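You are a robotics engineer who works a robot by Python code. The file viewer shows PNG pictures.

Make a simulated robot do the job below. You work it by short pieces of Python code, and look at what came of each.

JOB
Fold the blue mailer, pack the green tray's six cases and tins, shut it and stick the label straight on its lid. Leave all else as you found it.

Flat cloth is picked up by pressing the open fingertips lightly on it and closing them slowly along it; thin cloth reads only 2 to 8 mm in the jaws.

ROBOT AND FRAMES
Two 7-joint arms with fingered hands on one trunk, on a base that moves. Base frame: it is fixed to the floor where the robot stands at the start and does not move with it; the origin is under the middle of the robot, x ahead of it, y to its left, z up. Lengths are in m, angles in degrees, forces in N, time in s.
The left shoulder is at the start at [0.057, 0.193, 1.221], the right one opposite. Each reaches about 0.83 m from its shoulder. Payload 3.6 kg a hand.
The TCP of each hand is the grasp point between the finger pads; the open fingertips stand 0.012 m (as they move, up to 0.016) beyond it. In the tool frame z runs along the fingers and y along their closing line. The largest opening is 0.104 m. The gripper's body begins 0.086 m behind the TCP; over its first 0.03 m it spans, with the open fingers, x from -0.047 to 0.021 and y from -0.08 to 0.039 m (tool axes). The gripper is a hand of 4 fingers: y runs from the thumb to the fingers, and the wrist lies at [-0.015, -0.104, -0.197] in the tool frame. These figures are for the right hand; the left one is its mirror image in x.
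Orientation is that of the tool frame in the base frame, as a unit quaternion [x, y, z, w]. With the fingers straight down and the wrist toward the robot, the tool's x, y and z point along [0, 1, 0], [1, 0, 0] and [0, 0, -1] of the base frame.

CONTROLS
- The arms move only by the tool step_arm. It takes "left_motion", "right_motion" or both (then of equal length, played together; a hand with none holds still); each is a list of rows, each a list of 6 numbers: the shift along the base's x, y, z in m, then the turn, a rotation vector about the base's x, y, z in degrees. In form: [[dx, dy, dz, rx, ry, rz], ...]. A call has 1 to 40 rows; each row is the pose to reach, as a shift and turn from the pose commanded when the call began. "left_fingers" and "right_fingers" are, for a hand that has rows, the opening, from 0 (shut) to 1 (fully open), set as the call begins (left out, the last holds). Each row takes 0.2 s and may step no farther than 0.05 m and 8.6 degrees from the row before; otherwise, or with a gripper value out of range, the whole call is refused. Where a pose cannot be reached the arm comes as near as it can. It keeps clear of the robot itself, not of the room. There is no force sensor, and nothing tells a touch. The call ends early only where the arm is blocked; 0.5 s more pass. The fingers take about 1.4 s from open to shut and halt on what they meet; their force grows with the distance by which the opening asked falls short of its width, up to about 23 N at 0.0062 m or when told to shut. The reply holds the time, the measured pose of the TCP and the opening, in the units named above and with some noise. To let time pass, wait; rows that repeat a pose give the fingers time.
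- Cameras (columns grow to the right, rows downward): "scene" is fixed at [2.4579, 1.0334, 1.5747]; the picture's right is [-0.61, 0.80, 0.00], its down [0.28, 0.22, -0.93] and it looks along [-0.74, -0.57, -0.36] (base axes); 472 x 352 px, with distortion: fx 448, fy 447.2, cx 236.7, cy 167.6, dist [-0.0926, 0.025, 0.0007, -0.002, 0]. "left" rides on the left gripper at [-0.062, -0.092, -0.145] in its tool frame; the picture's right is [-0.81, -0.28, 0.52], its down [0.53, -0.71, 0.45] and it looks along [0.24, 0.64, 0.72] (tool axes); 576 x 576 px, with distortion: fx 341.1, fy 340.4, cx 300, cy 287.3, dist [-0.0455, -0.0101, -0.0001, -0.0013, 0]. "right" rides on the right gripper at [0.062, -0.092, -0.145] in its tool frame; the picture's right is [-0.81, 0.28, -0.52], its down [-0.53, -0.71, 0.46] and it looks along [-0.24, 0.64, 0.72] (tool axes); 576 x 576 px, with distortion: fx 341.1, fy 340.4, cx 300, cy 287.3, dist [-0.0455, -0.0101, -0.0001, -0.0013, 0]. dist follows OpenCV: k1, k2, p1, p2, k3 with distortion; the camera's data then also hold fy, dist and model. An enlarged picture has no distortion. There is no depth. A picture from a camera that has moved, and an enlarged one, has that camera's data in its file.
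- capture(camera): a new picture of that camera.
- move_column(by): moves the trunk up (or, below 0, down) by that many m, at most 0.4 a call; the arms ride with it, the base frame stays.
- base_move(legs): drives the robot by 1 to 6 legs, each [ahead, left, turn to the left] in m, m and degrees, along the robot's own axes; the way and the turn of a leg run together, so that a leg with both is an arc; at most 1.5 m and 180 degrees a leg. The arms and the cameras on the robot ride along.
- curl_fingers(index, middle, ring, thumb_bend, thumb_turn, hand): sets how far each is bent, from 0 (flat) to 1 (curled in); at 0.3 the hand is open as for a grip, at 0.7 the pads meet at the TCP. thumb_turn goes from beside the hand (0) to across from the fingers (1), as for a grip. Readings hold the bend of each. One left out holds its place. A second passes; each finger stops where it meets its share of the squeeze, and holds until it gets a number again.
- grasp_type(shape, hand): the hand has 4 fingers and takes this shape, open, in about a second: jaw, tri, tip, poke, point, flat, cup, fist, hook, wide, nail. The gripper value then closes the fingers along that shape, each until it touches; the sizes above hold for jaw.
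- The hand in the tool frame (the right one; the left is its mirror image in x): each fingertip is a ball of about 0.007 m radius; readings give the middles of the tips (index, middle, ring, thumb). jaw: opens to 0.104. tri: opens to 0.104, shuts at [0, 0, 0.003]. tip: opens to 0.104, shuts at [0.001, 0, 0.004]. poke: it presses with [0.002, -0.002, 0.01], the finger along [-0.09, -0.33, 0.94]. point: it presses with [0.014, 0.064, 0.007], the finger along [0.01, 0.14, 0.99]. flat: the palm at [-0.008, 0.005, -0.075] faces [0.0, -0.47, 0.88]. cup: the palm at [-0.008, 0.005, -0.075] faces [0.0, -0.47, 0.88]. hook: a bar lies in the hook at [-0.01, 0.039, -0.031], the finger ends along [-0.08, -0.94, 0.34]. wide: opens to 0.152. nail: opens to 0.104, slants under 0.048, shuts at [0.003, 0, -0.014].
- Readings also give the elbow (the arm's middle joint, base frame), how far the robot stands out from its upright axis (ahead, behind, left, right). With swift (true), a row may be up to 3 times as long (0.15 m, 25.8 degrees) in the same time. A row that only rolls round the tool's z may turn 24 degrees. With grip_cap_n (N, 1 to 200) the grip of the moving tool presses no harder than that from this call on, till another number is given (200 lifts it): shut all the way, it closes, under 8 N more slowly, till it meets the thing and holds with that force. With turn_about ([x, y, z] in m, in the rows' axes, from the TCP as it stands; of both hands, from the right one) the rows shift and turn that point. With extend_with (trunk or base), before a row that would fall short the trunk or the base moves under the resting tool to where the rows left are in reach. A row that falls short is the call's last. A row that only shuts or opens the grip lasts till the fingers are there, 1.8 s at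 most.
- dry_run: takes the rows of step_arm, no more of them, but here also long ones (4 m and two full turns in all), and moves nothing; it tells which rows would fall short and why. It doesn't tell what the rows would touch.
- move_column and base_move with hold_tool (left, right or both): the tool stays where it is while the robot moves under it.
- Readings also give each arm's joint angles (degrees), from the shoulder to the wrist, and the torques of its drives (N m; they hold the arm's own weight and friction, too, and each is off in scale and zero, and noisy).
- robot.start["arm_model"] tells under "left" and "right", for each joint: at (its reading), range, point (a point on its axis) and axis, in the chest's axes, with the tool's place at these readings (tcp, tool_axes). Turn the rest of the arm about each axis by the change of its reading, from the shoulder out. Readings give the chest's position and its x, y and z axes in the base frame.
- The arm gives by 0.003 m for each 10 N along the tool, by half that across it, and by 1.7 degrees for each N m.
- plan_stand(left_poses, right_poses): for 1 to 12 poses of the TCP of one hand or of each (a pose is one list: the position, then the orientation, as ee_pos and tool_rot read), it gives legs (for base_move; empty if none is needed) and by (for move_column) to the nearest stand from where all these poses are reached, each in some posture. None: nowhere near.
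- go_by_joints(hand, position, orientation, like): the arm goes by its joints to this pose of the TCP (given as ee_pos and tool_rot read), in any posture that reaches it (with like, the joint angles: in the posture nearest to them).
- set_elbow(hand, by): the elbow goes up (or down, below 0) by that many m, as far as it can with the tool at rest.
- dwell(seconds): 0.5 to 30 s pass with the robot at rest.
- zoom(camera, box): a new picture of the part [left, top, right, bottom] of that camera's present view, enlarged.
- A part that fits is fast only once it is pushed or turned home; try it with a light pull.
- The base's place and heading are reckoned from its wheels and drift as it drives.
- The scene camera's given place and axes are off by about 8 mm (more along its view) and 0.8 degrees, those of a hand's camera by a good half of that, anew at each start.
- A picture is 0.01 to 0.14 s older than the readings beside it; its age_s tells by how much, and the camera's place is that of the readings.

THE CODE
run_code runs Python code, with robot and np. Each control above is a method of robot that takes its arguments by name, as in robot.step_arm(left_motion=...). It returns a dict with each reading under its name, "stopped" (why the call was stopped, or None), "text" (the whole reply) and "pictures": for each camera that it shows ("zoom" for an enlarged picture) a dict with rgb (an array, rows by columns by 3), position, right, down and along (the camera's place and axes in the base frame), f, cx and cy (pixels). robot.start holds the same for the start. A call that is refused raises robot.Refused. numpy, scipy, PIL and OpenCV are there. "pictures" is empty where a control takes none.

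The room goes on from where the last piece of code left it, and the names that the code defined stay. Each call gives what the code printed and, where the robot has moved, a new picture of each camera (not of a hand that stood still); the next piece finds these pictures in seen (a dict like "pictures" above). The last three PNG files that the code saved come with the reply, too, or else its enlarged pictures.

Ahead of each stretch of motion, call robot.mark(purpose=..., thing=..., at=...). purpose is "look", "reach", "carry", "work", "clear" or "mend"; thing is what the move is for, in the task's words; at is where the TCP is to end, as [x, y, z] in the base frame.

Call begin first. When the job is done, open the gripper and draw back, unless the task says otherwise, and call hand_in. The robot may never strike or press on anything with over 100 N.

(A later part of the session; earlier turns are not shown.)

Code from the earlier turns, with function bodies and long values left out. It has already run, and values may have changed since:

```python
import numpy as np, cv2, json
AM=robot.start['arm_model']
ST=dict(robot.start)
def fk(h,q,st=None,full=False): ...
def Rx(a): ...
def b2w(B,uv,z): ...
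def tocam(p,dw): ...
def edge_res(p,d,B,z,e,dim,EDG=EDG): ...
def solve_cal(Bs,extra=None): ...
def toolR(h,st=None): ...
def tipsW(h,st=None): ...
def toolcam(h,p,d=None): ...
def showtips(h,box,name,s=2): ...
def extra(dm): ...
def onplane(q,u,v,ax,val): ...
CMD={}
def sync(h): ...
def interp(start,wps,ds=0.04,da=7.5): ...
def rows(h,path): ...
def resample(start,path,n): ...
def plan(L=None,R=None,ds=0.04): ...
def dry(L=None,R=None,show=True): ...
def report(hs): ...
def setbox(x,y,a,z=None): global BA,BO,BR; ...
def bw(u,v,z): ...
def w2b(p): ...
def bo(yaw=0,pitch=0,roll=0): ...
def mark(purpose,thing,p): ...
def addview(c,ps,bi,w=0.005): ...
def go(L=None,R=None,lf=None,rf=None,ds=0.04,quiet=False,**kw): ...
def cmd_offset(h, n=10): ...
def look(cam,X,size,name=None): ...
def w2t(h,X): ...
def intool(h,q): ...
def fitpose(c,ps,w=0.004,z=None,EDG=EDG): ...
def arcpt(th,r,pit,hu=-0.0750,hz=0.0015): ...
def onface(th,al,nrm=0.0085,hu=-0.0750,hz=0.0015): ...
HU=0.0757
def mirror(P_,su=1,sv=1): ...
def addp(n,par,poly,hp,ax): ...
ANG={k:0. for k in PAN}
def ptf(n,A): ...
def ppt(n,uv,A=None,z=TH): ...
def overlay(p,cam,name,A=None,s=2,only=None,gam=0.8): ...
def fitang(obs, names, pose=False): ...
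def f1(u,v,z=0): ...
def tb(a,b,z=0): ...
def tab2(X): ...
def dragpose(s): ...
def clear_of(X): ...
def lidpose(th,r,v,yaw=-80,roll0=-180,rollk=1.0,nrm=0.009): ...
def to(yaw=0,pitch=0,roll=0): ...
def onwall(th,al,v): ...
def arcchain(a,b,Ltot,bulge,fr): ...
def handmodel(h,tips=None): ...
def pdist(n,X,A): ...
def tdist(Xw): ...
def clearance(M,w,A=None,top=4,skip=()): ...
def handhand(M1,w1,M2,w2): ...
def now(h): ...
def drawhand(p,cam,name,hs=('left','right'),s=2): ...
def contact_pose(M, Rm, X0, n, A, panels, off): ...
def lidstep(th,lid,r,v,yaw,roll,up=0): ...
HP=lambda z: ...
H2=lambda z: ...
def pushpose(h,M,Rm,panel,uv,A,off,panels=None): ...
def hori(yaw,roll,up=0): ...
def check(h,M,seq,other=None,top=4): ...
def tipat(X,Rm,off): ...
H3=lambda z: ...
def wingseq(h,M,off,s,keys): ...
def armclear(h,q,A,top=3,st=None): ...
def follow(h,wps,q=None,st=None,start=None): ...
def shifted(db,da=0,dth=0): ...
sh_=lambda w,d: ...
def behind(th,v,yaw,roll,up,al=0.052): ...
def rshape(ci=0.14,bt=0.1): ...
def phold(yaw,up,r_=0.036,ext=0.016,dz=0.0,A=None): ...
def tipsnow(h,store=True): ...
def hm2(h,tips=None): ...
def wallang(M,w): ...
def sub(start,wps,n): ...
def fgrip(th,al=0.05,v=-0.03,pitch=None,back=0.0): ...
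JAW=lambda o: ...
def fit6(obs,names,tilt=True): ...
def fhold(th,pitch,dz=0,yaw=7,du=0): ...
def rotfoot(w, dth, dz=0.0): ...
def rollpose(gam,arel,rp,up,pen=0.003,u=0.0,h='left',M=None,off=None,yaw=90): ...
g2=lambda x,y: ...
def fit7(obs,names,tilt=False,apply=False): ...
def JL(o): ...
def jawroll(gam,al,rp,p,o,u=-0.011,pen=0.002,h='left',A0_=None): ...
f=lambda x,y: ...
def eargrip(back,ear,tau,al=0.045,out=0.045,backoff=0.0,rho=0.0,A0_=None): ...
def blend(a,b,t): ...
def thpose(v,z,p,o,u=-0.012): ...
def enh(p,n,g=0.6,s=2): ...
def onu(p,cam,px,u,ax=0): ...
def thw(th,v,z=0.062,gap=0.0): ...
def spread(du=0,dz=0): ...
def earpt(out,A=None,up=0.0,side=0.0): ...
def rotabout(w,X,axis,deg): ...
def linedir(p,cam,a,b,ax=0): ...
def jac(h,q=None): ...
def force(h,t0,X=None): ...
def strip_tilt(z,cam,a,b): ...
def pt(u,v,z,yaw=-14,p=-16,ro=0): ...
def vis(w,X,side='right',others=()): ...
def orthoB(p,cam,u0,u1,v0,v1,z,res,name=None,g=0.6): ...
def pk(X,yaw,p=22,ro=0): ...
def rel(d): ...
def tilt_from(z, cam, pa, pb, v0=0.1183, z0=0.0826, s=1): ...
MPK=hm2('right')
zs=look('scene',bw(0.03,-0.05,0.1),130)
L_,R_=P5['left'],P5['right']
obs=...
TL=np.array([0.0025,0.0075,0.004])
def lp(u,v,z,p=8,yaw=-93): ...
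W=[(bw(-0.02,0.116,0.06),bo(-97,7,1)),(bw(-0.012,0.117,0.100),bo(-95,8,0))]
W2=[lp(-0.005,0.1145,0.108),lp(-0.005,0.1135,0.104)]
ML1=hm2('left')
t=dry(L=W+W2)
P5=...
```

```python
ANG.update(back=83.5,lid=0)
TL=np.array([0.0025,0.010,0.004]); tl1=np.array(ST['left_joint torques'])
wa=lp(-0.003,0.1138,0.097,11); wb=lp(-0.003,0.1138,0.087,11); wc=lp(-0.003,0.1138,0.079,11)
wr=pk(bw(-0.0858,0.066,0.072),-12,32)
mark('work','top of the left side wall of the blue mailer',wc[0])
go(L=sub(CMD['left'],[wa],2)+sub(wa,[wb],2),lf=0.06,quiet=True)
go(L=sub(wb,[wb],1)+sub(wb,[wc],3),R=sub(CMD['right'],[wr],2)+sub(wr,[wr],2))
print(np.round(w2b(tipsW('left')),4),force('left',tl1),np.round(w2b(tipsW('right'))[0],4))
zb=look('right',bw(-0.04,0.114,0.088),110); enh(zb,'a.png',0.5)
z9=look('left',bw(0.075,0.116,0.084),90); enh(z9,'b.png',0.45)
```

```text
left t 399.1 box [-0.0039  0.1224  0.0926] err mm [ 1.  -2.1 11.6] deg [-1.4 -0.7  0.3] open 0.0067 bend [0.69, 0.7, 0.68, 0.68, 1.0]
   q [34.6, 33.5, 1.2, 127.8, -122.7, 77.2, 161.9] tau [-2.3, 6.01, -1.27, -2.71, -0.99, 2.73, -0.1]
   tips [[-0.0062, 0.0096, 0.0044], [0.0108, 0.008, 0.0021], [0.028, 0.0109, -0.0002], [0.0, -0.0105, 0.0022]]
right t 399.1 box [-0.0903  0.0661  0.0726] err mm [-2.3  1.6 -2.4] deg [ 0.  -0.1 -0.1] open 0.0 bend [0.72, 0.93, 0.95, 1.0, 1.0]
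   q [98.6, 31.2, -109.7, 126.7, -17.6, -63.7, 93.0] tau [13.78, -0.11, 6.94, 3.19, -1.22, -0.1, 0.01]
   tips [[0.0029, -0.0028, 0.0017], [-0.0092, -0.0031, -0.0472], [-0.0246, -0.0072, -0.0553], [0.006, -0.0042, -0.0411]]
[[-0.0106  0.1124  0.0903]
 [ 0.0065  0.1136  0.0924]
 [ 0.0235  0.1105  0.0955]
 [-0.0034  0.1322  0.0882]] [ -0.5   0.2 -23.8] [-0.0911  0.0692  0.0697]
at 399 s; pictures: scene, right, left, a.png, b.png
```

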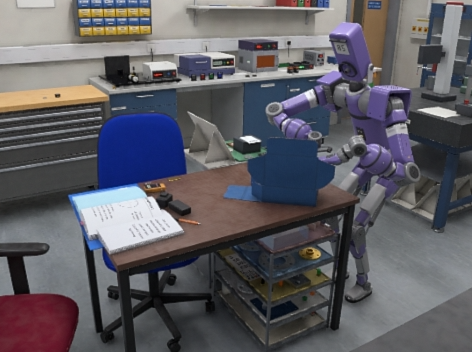

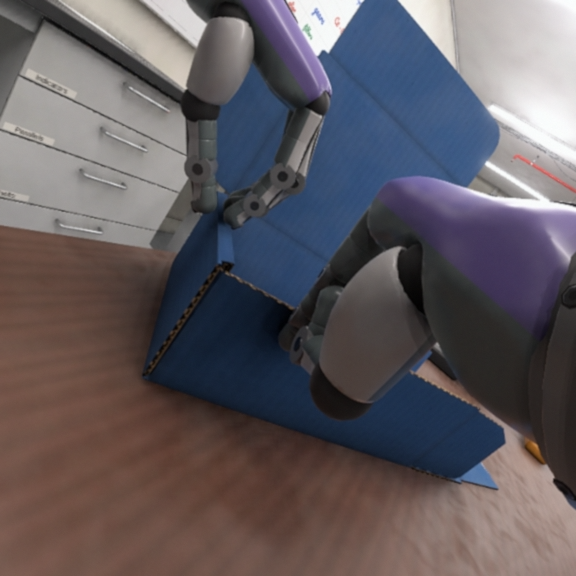

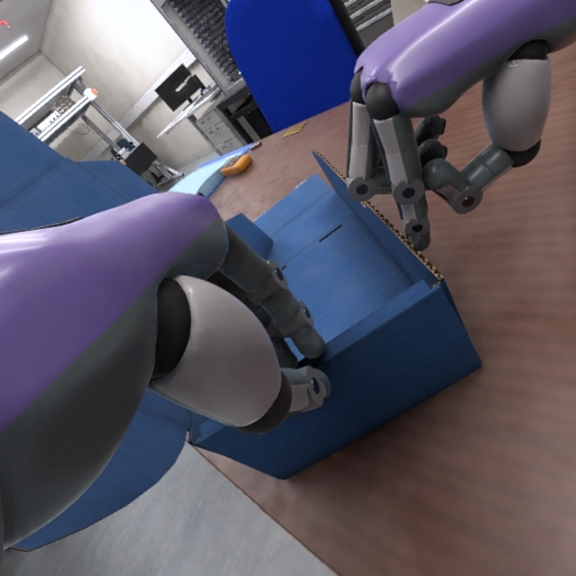

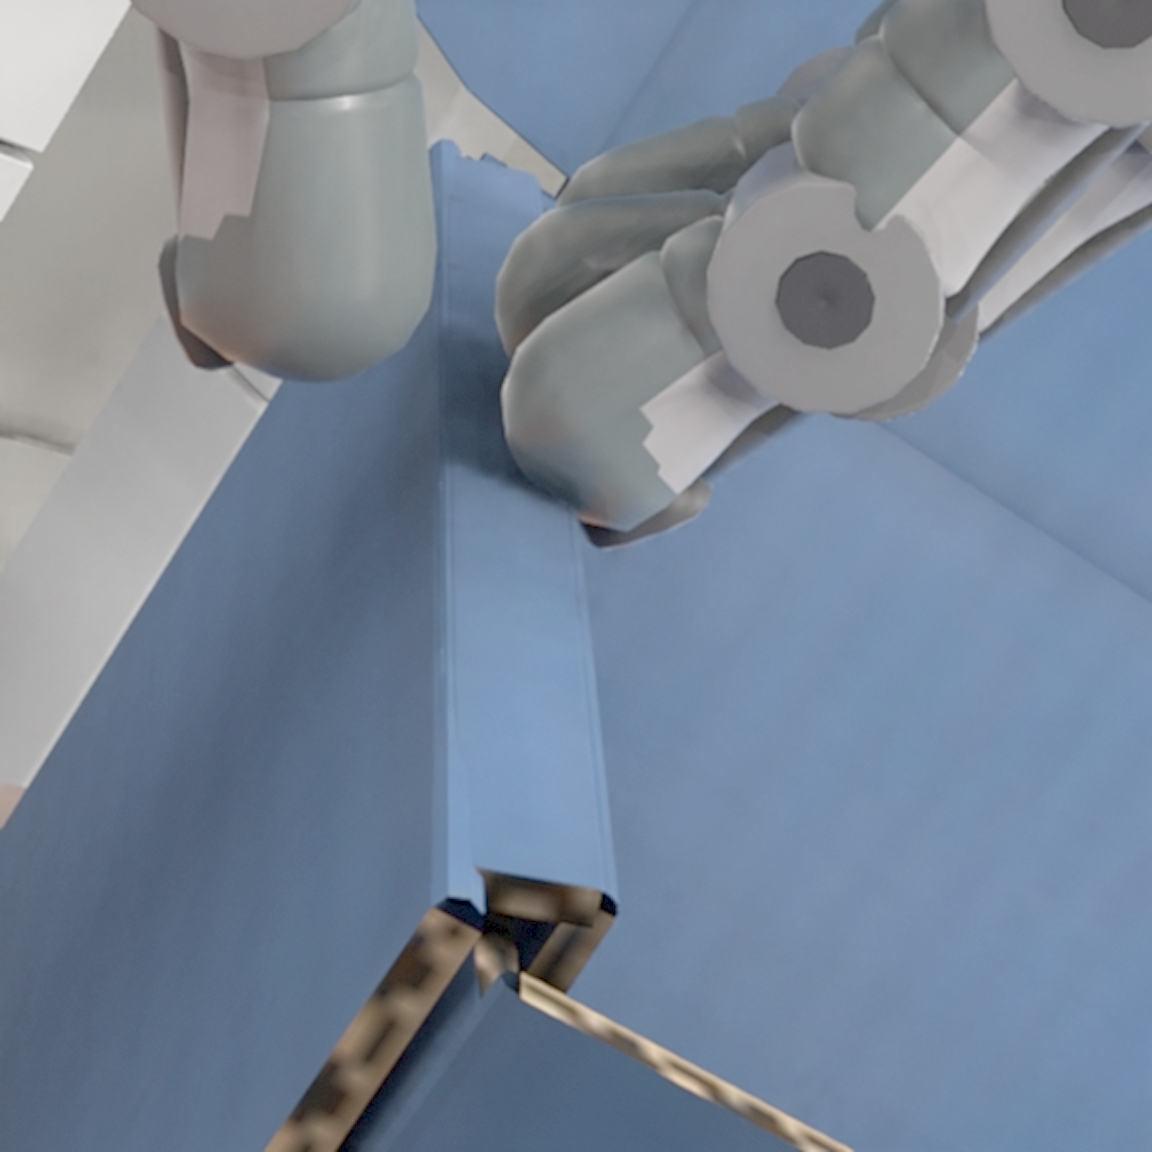

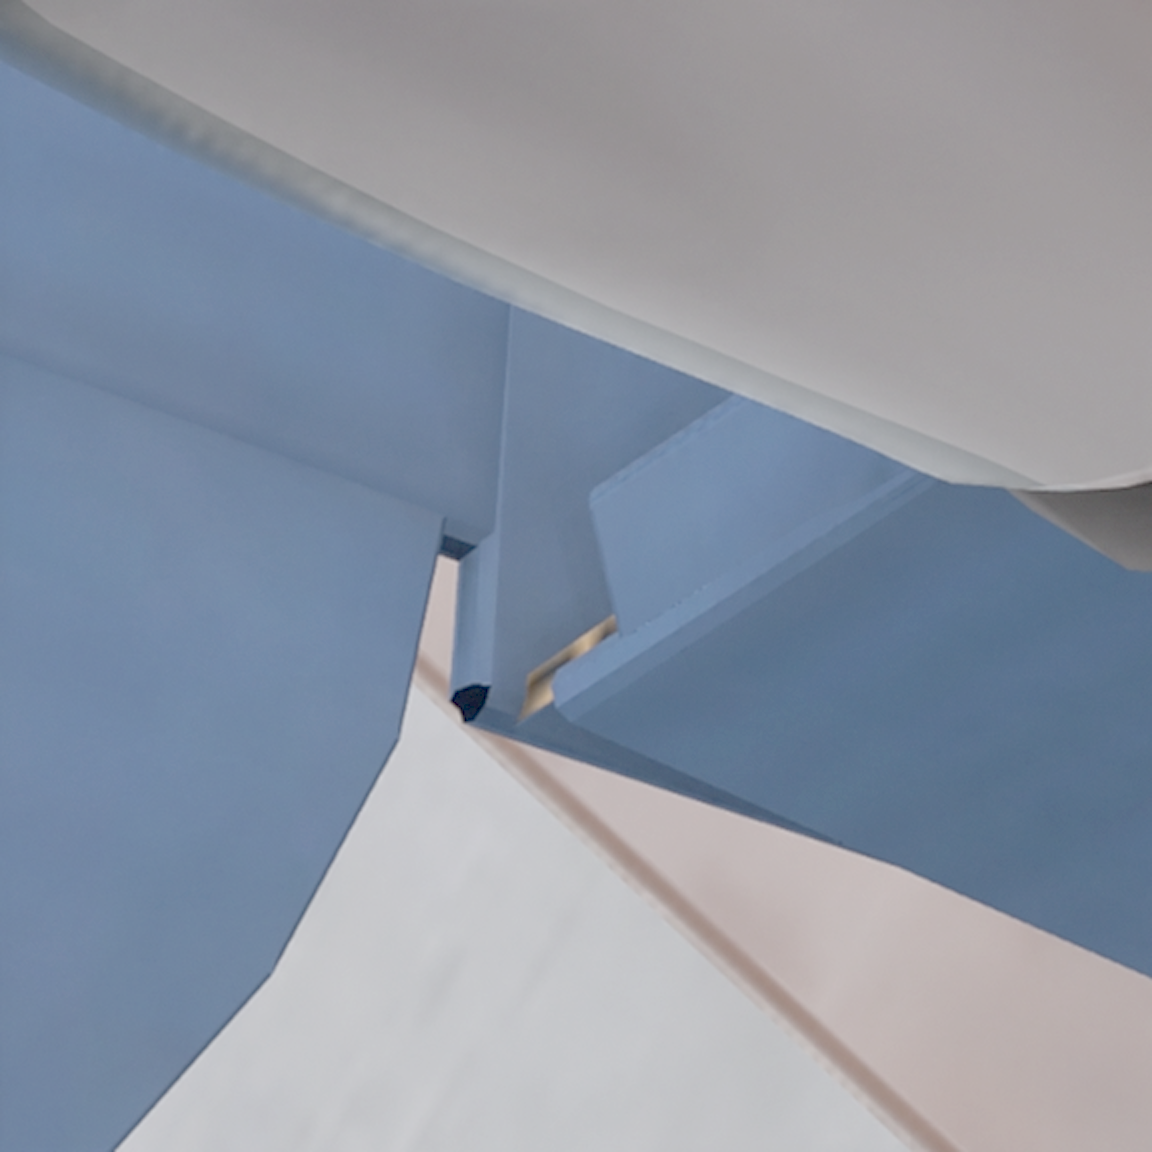

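```python
wd=sh_(wc,(0,0.001,-0.008)); wr2=sh_(CMD['right'],(0.003,0,0))
mark('work','top of the left side wall of the blue mailer',wd[0])
go(L=sub(CMD['left'],[wd],3),R=sub(CMD['right'],[wr2],3))
print(np.round(w2b(tipsW('left')),4),force('left',tl1),np.round(w2b(tipsW('right'))[0],4))
zb=look('right',bw(-0.04,0.114,0.088),110); enh(zb,'a.png',0.5)
z9=look('left',bw(0.075,0.116,0.084),90); enh(z9,'b.png',0.45)
```

```text
left t 400.2 box [-0.0041  0.123   0.0925] err mm [ 0.9 -2.5 19.5] deg [-1.9 -1.1  0.1] open 0.0062 bend [0.67, 0.7, 0.68, 0.68, 1.0]
   q [33.9, 33.4, 1.6, 127.8, -122.6, 76.3, 161.1] tau [-8.19, 7.52, -3.52, -7.26, -2.06, 4.65, -0.16]
   tips [[-0.0062, 0.0096, 0.0044], [0.0108, 0.008, 0.0021], [0.028, 0.0109, -0.0002], [0.0, -0.0105, 0.0022]]
right t 400.2 box [-0.0872  0.0641  0.0727] err mm [-2.1 -0.3 -2.3] deg [ 0.   0.  -0.2] open 0.0 bend [0.71, 0.93, 0.95, 1.0, 1.0]
   q [98.7, 30.8, -109.4, 126.1, -17.0, -63.3, 92.9] tau [14.86, -0.27, 7.47, 2.49, -1.41, -0.31, 0.02]
   tips [[0.0026, -0.0009, 0.0032], [-0.0092, -0.0031, -0.0472], [-0.0246, -0.0072, -0.0553], [0.006, -0.0042, -0.0411]]
[[-0.0107  0.113   0.0902]
 [ 0.0063  0.1142  0.0925]
 [ 0.0233  0.111   0.0957]
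 [-0.0035  0.1328  0.088 ]] [  1.4   3.  -38.3] [-0.0857  0.0664  0.0695]
at 400 s; pictures: scene, a.png, b.png
```

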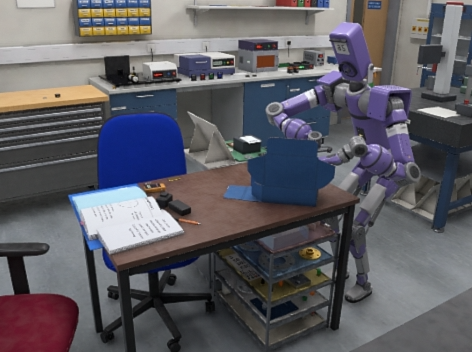

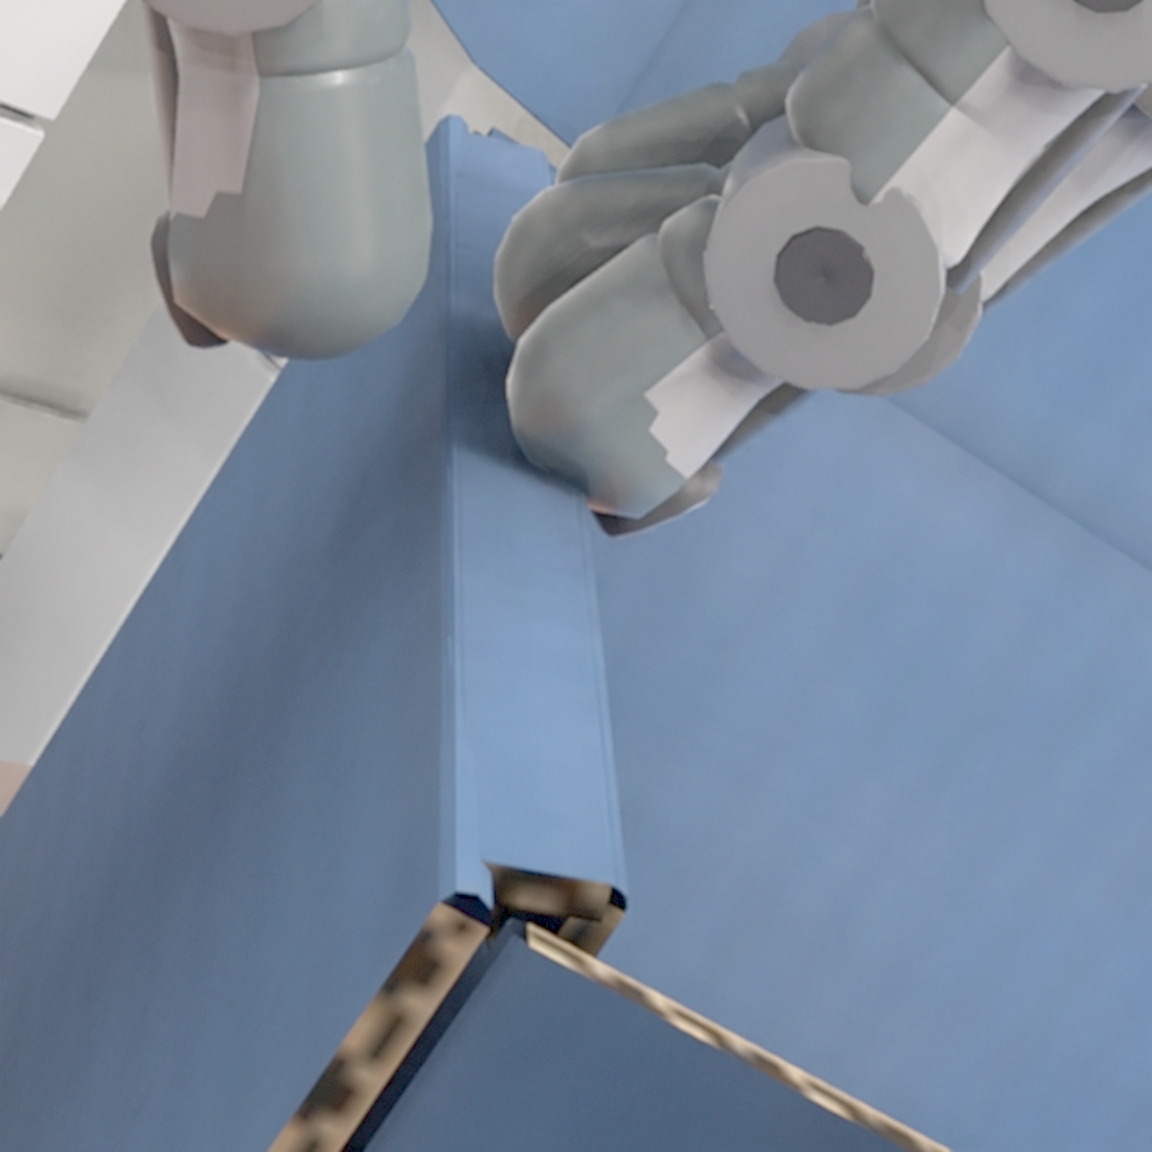

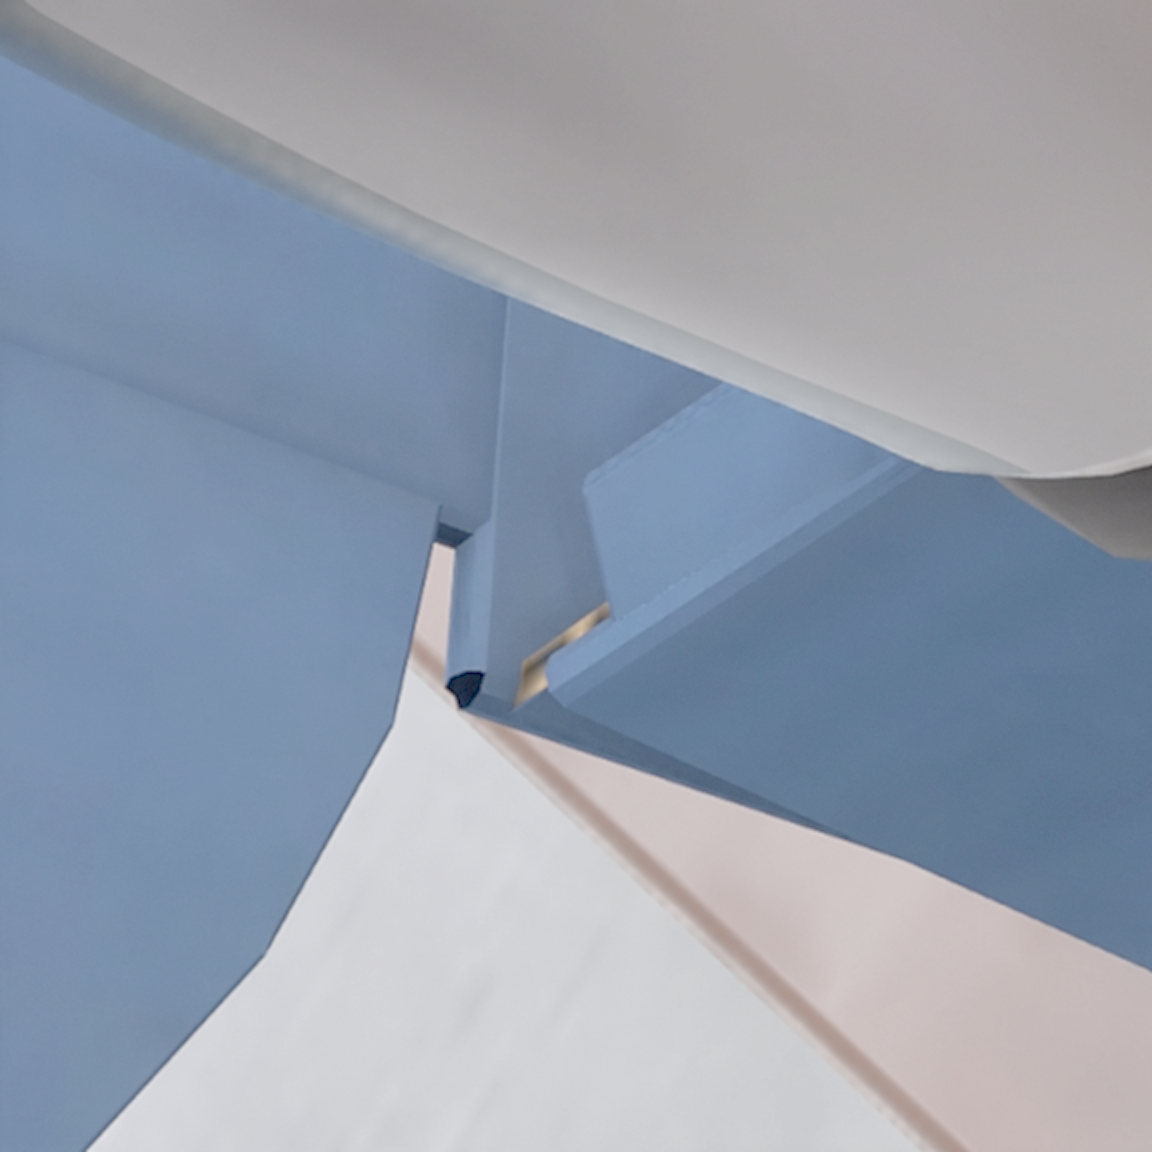

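```python
print({h:[(round(a),round(b)) for a,b in AM[h]['range']] for h in AM})
for h in('left','right'): print(h,'shoulder',np.round(w2b(fk(h,ST[h+'_joint angles'],full=True)[2][1]),3))
tipsL=np.array([[-0.0062,0.0075,0.0044],[0.0108,0.0075,0.0036],[0.028,0.009,-0.0002],[0,-0.060,0.002]])
for nm,i,yaws in(('index',0,(10,)),('middle',1,(5,-5)),('ring',2,(-10,-20))):
    for yaw in yaws:
        for p_ in(16,22):
            w=tipat(bw(-0.02,0.1135,0.091),bo(yaw,p_),tipsL[i]); T_=w2b(tipsL@w[1].T+w[0])
            w=sh_(w,(-0.0848-T_[3,0],0,0)); T_=w2b(tipsL@w[1].T+w[0])
            mid=(bw(-0.02,0.12,0.13),bo(-50,14)); q,e,an=follow('left',[mid,sh_(w,(0,0,0.02)),w])[-1]
            print(nm,yaw,p_,np.round(q,0),round(e,4),round(an,1),np.round(T_,3).tolist())
```

```text
{'left': [(-66, 170), (-23, 147), (-147, 147), (2, 144), (-164, 164), (-115, 115), (-172, 172)], 'right': [(-66, 170), (-23, 147), (-147, 147), (2, 144), (-164, 164), (-115, 115), (-172, 172)]}
left shoulder [-0.241  0.416  0.377]
right shoulder [-0.53   0.162  0.377]
index 10 16 [  15.  -21.   32.  142. -162.   61.  170.] 142.519 38.9 [[-0.019, 0.113, 0.091], [-0.022, 0.13, 0.092], [-0.025, 0.147, 0.096], [-0.085, 0.108, 0.075]]
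index 10 22 [   5.  -21.   25.  140. -162.   42.  170.] 133.6272 39.8 [[-0.021, 0.113, 0.091], [-0.024, 0.13, 0.092], [-0.027, 0.147, 0.096], [-0.085, 0.109, 0.068]]
middle 5 16 [  13.  -21.   28.  141. -162.   58.  170.] 132.8512 37.4 [[-0.019, 0.097, 0.09], [-0.021, 0.113, 0.091], [-0.022, 0.131, 0.095], [-0.085, 0.097, 0.074]]
middle 5 22 [   5.  -21.   22.  139. -162.   41.  170.] 126.2062 37.8 [[-0.021, 0.097, 0.09], [-0.023, 0.113, 0.091], [-0.024, 0.131, 0.095], [-0.085, 0.097, 0.067]]
middle -5 16 [  12.  -21.   25.  142. -162.   58.  170.] 111.7863 31.6 [[-0.02, 0.097, 0.09], [-0.019, 0.113, 0.091], [-0.017, 0.131, 0.095], [-0.085, 0.108, 0.074]]
middle -5 22 [   5.  -21.   20.  141. -162.   46.  170.] 108.5548 31.4 [[-0.022, 0.097, 0.09], [-0.021, 0.113, 0.091], [-0.019, 0.131, 0.095], [-0.085, 0.108, 0.067]]
ring -10 16 [  12.  -21.   22.  141. -162.   58.  170.] 104.7784 30.3 [[-0.021, 0.08, 0.086], [-0.019, 0.097, 0.087], [-0.015, 0.114, 0.091], [-0.085, 0.097, 0.07]]
ring -10 22 [   7.  -21.   18.  138. -162.   43.  167.] 100.7933 29.9 [[-0.023, 0.08, 0.086], [-0.021, 0.097, 0.087], [-0.018, 0.113, 0.091], [-0.085, 0.097, 0.063]]
ring -20 16 [  13.  -21.   20.  141. -162.   61.  165.] 86.6142 25.1 [[-0.025, 0.081, 0.086], [-0.02, 0.097, 0.087], [-0.013, 0.113, 0.091], [-0.085, 0.11, 0.07]]
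ring -20 22 [   8.  -21.   16.  139. -162.   47.  162.] 82.2719 24.1 [[-0.027, 0.081, 0.086], [-0.022, 0.097, 0.087], [-0.016, 0.113, 0.091], [-0.085, 0.109, 0.063]]
at 400 s; pictures: none, as the robot has not moved
```

```python
we=sh_(CMD['left'],(0,-0.006,0.002))
mark('work','top of the left side wall of the blue mailer',we[0])
go(L=sub(CMD['left'],[we],2))
print(np.round(w2b(tipsW('left')),4),force('left',tl1))
zb=look('right',bw(-0.04,0.114,0.088),110); enh(zb,'a.png',0.5)
```

```text
left t 401.2 box [-0.0028  0.1179  0.0921] err mm [ 2.1 -1.6 17.1] deg [-1.5 -1.2  0.3] open 0.005 bend [0.66, 0.72, 0.68, 0.68, 1.0]
   q [35.3, 33.0, 0.3, 127.3, -123.7, 76.9, 161.8] tau [-4.94, 5.47, -3.84, -5.31, -1.21, 3.47, -0.08]
   tips [[-0.006, 0.0108, 0.0041], [0.0114, 0.0044, 0.0007], [0.028, 0.0109, -0.0002], [0.0, -0.0105, 0.0022]]
[[-0.0093  0.1067  0.0903]
 [ 0.0084  0.1129  0.0926]
 [ 0.0246  0.106   0.0953]
 [-0.0022  0.1276  0.0877]] [ -0.5  -4.5 -33.6]
at 401 s; pictures: scene, left, a.png
```

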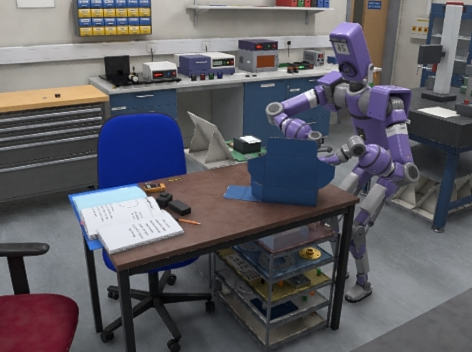

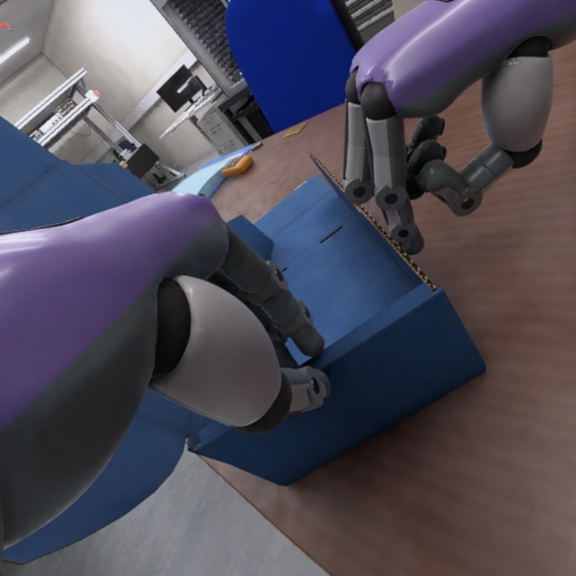

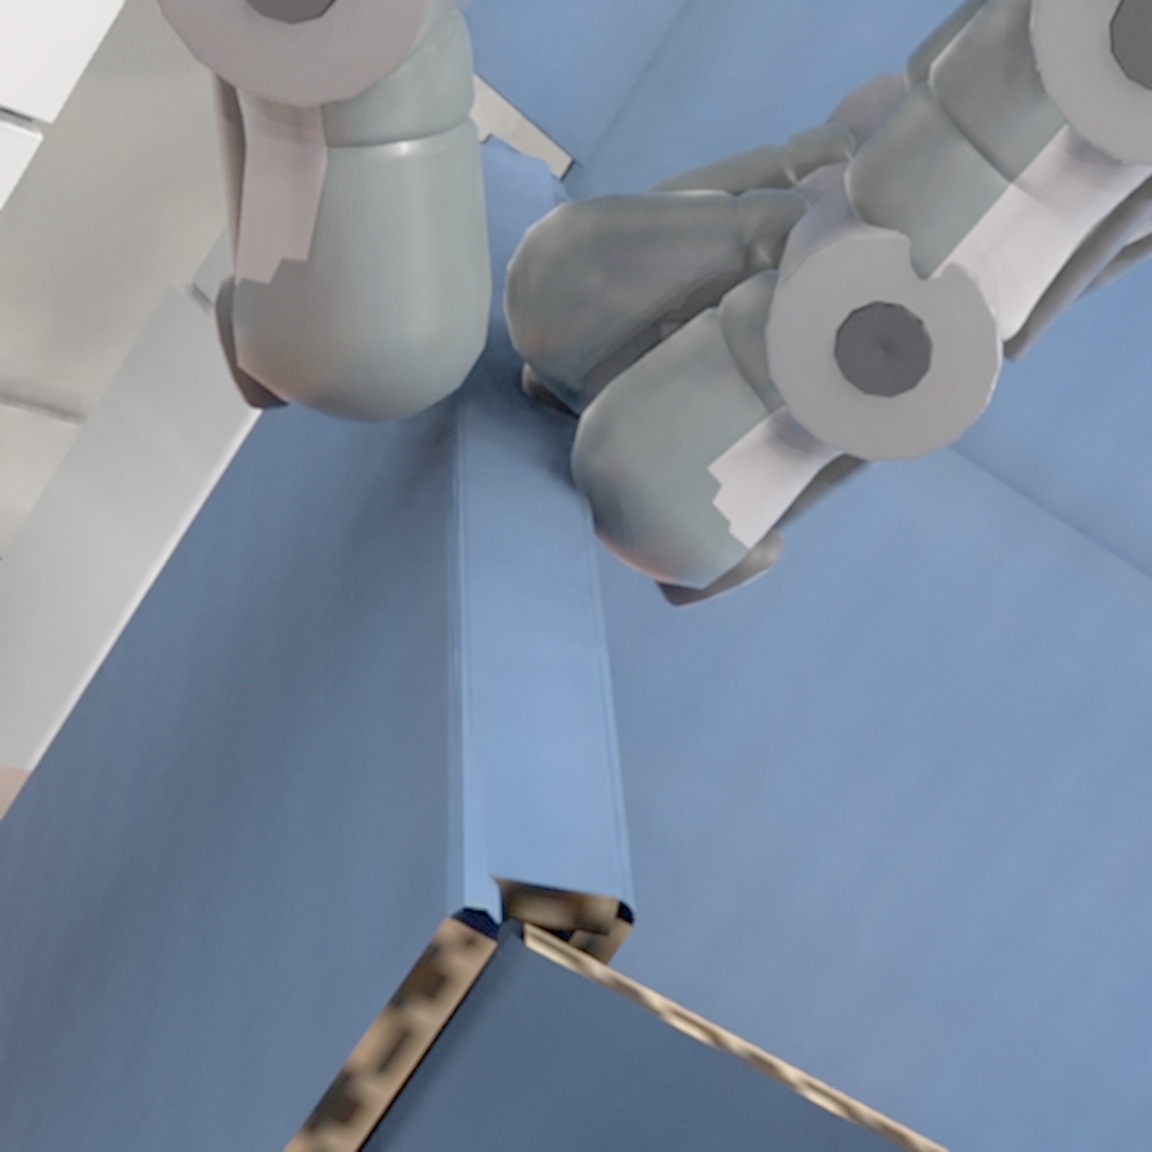

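```python
we=sh_(CMD['left'],(0,-0.002,0))
go(L=[we],quiet=True)
E=BO+BR@ppt('ebR',(HU+0.0768,-(0.1153+0.040)),ANG,z=0.0015)[0]
W=[pk(bw(-0.099,0.060,0.082),-12,32),pk(bw(-0.095,0.03,0.107),-14,29),pk(bw(-0.03,-0.06,0.118),-20,24),pk(E+[0,0,0.030],-27)]
t=dry(R=W)
if t.startswith('every'):
    mark('reach','right back ear of the blue mailer',W[-1][0])
    go(R=W); print(np.round(w2b(tipsW('left')),4),force('left',tl1))
    z9=look('left',bw(-0.072,0.116,0.084),90); enh(z9,'b.png',0.45)
    P3=robot.capture(camera='right')['pictures']['right']; overlay(P3,'right','a.png',gam=0.6)
```

```text
every row is in reach
right t 404.1 box [ 0.0503 -0.143   0.1156] err mm [-0.7 -1.9  1. ] deg [-0.3 -0.2 -0. ] open 0.0 bend [0.71, 0.93, 0.95, 1.0, 1.0]
   q [117.8, 18.2, -106.4, 79.6, 26.7, -38.7, 80.0] tau [19.26, -0.46, 7.32, -0.38, -0.61, 0.22, 0.04]
   tips [[0.0035, -0.0001, 0.0028], [-0.0092, -0.0031, -0.0472], [-0.0246, -0.0072, -0.0553], [0.006, -0.0042, -0.0411]]
[[-0.0105  0.1088  0.088 ]
 [ 0.0073  0.1141  0.091 ]
 [ 0.0239  0.1081  0.0932]
 [-0.003   0.1297  0.0857]] [ -0.5  -8.3 -31.4]
at 404 s; pictures: scene, right, b.png, a.png
```

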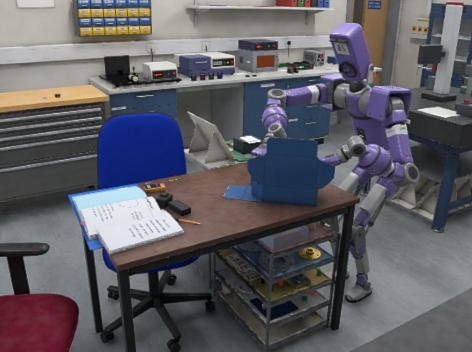

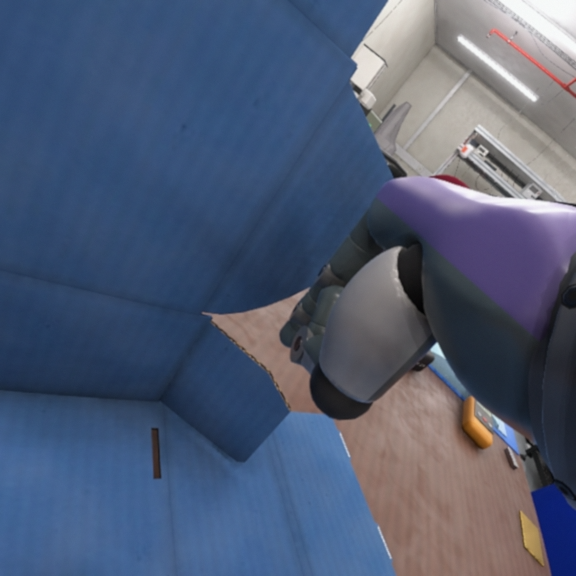

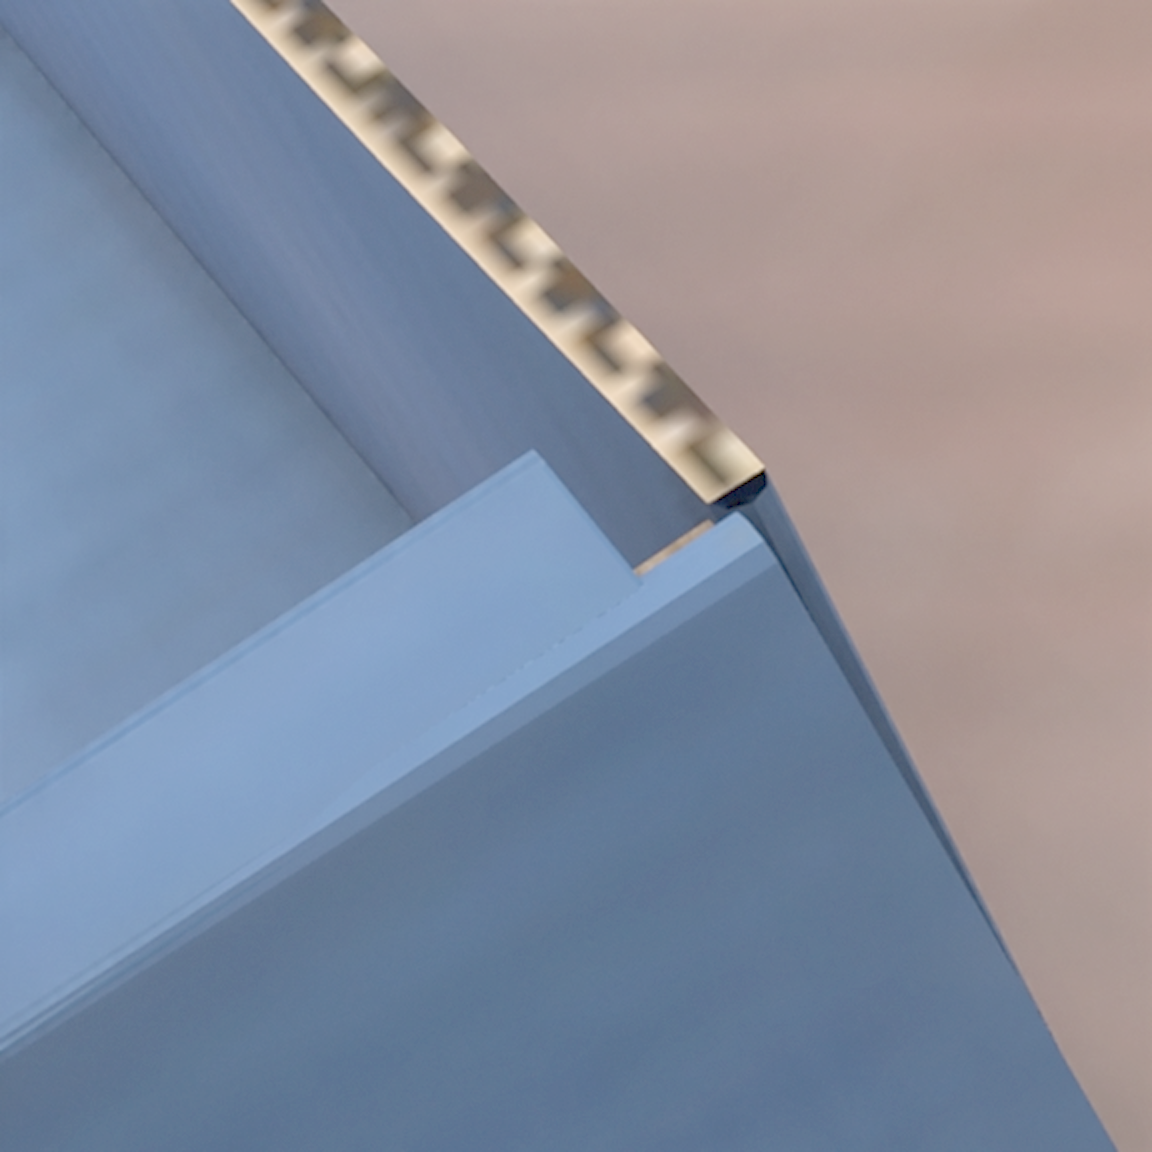

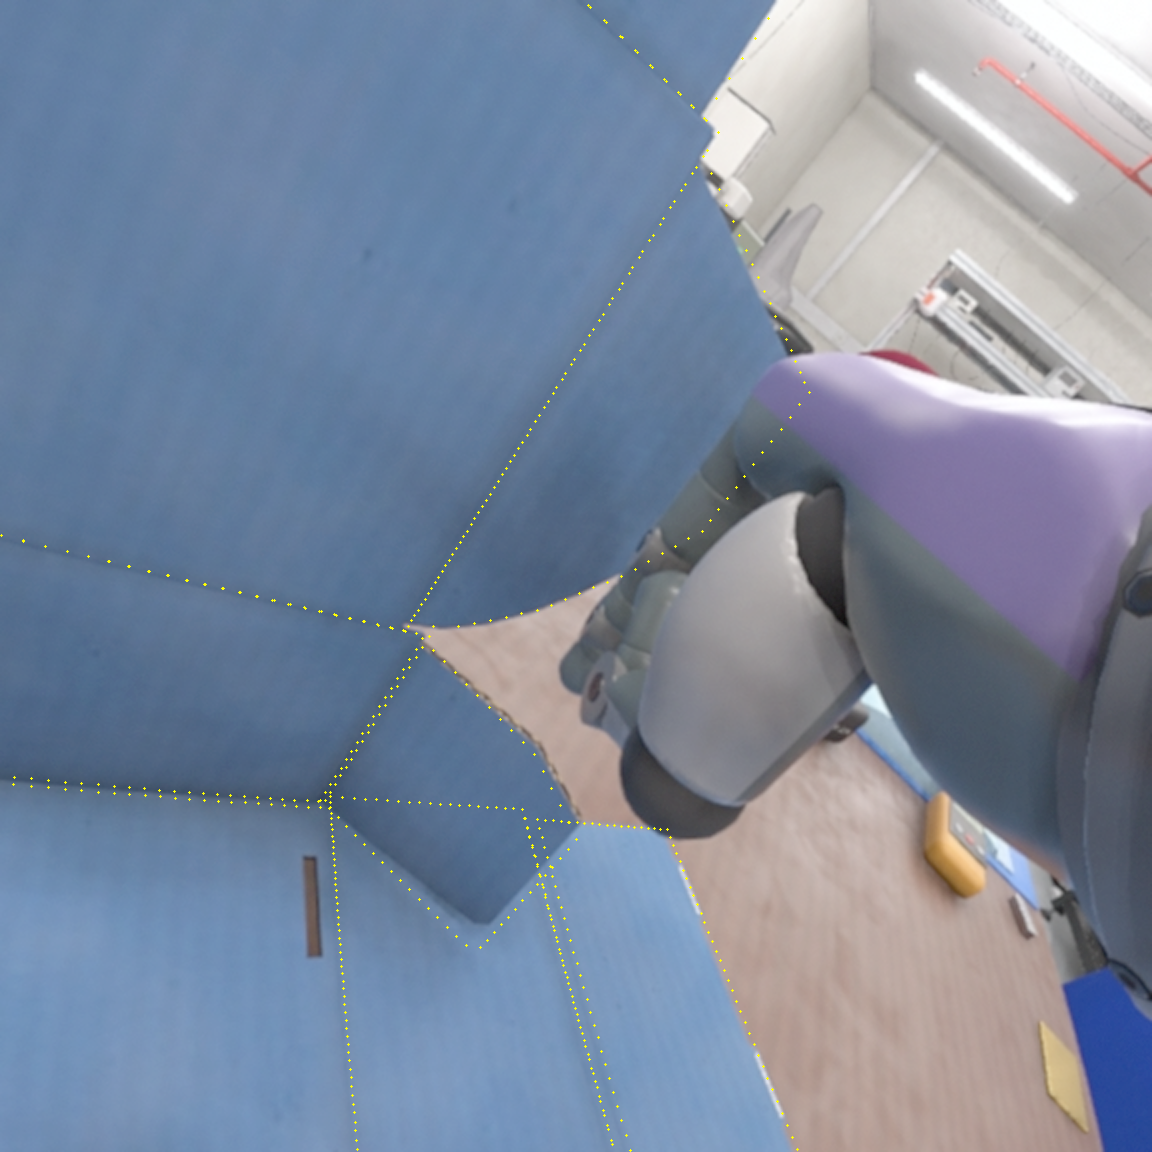

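```python
print('tilt',strip_tilt(z9,'left',(640,583),(540,455)),'front top',strip_tilt(z9,'left',(707,502),(232,0)),tilt_from(z9,'left',(500,738),(330,578)))
pts=[onu(P3,'right',f(*px),0.0822,2) for px in[(424,637),(490,698),(538,742)]]; print(np.round(pts,4))
T0_=w2b(tipsW('right'))[0]; tgt=pts[2]+0.2*(pts[0]-pts[2]); d=tgt-T0_; print(np.round(T0_,4),np.round(d,4))
R0_=CMD['right']; tr0=np.array(ST['right_joint torques']); zl0=ST['left_ee_pos'][2]
def rel(e): return (R0_[0]+BR@(np.array([d[0],d[1],d[2]+0.008])+e),R0_[1])
W=[rel((0,0,0.006)),rel((0,0,-0.003)),rel((-0.001,0,-0.009)),rel((-0.004,0,-0.013)),rel((-0.0065,0,-0.016))]
mark('work','right back ear of the blue mailer',W[-1][0])
go(R=W); report(['left'])
print(np.round(w2b(tipsW('right')),4)[0],'F',force('right',tr0,tipsW('right')[0]),'left dz',round(ST['left_ee_pos'][2]-zl0,4),force('left',tl1))
z9=look('left',bw(-0.072,0.116,0.084),90); enh(z9,'b.png',0.45)
z10=look('left',bw(0.075,0.116,0.084),90); enh(z10,'a.png',0.45)
```

```text
tilt 27.8 front top -4.1 (np.float64(48.7), np.float64(8.27), np.float64(14.999999999999998))
[[ 0.083  -0.1136  0.0822]
 [ 0.0639 -0.1322  0.0822]
 [ 0.0503 -0.1455  0.0822]]
[ 0.0528 -0.1403  0.113 ] [ 0.004   0.0012 -0.0308]
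right t 405.6 box [ 0.0497 -0.1417  0.0862] err mm [ 1.2 -1.8 10.3] deg [-0.6 -1.1  0. ] open 0.0 bend [0.67, 0.93, 0.95, 1.0, 1.0]
   q [112.3, 17.7, -104.5, 77.4, 19.5, -37.9, 82.3] tau [8.83, 0.23, 0.54, 0.79, 1.02, -0.32, -0.17]
   tips [[0.0011, 0.0065, 0.0043], [-0.0092, -0.0031, -0.0472], [-0.0246, -0.0072, -0.0553], [0.006, -0.0042, -0.0411]]
left t 405.6 box [-0.0043  0.1192  0.0899] err mm [ 0.7  1.7 14.9] deg [-1.2 -1.1  0.4] open 0.0082 bend [0.67, 0.71, 0.68, 0.68, 1.0]
   q [35.4, 33.0, 0.3, 127.4, -123.9, 77.3, 162.1] tau [-3.27, 3.74, -3.39, -3.61, -0.5, 1.66, -0.11]
   tips [[-0.0065, 0.0108, 0.0043], [0.0116, 0.0063, 0.0001], [0.028, 0.0109, -0.0002], [0.0, -0.0105, 0.0022]]
[ 0.057  -0.1442  0.0848] F [ -4.8   2.5 -14.3] left dz -0.0002 [ -1.9  -9.5 -29.9]
at 406 s; pictures: scene, right, b.png, a.png
```

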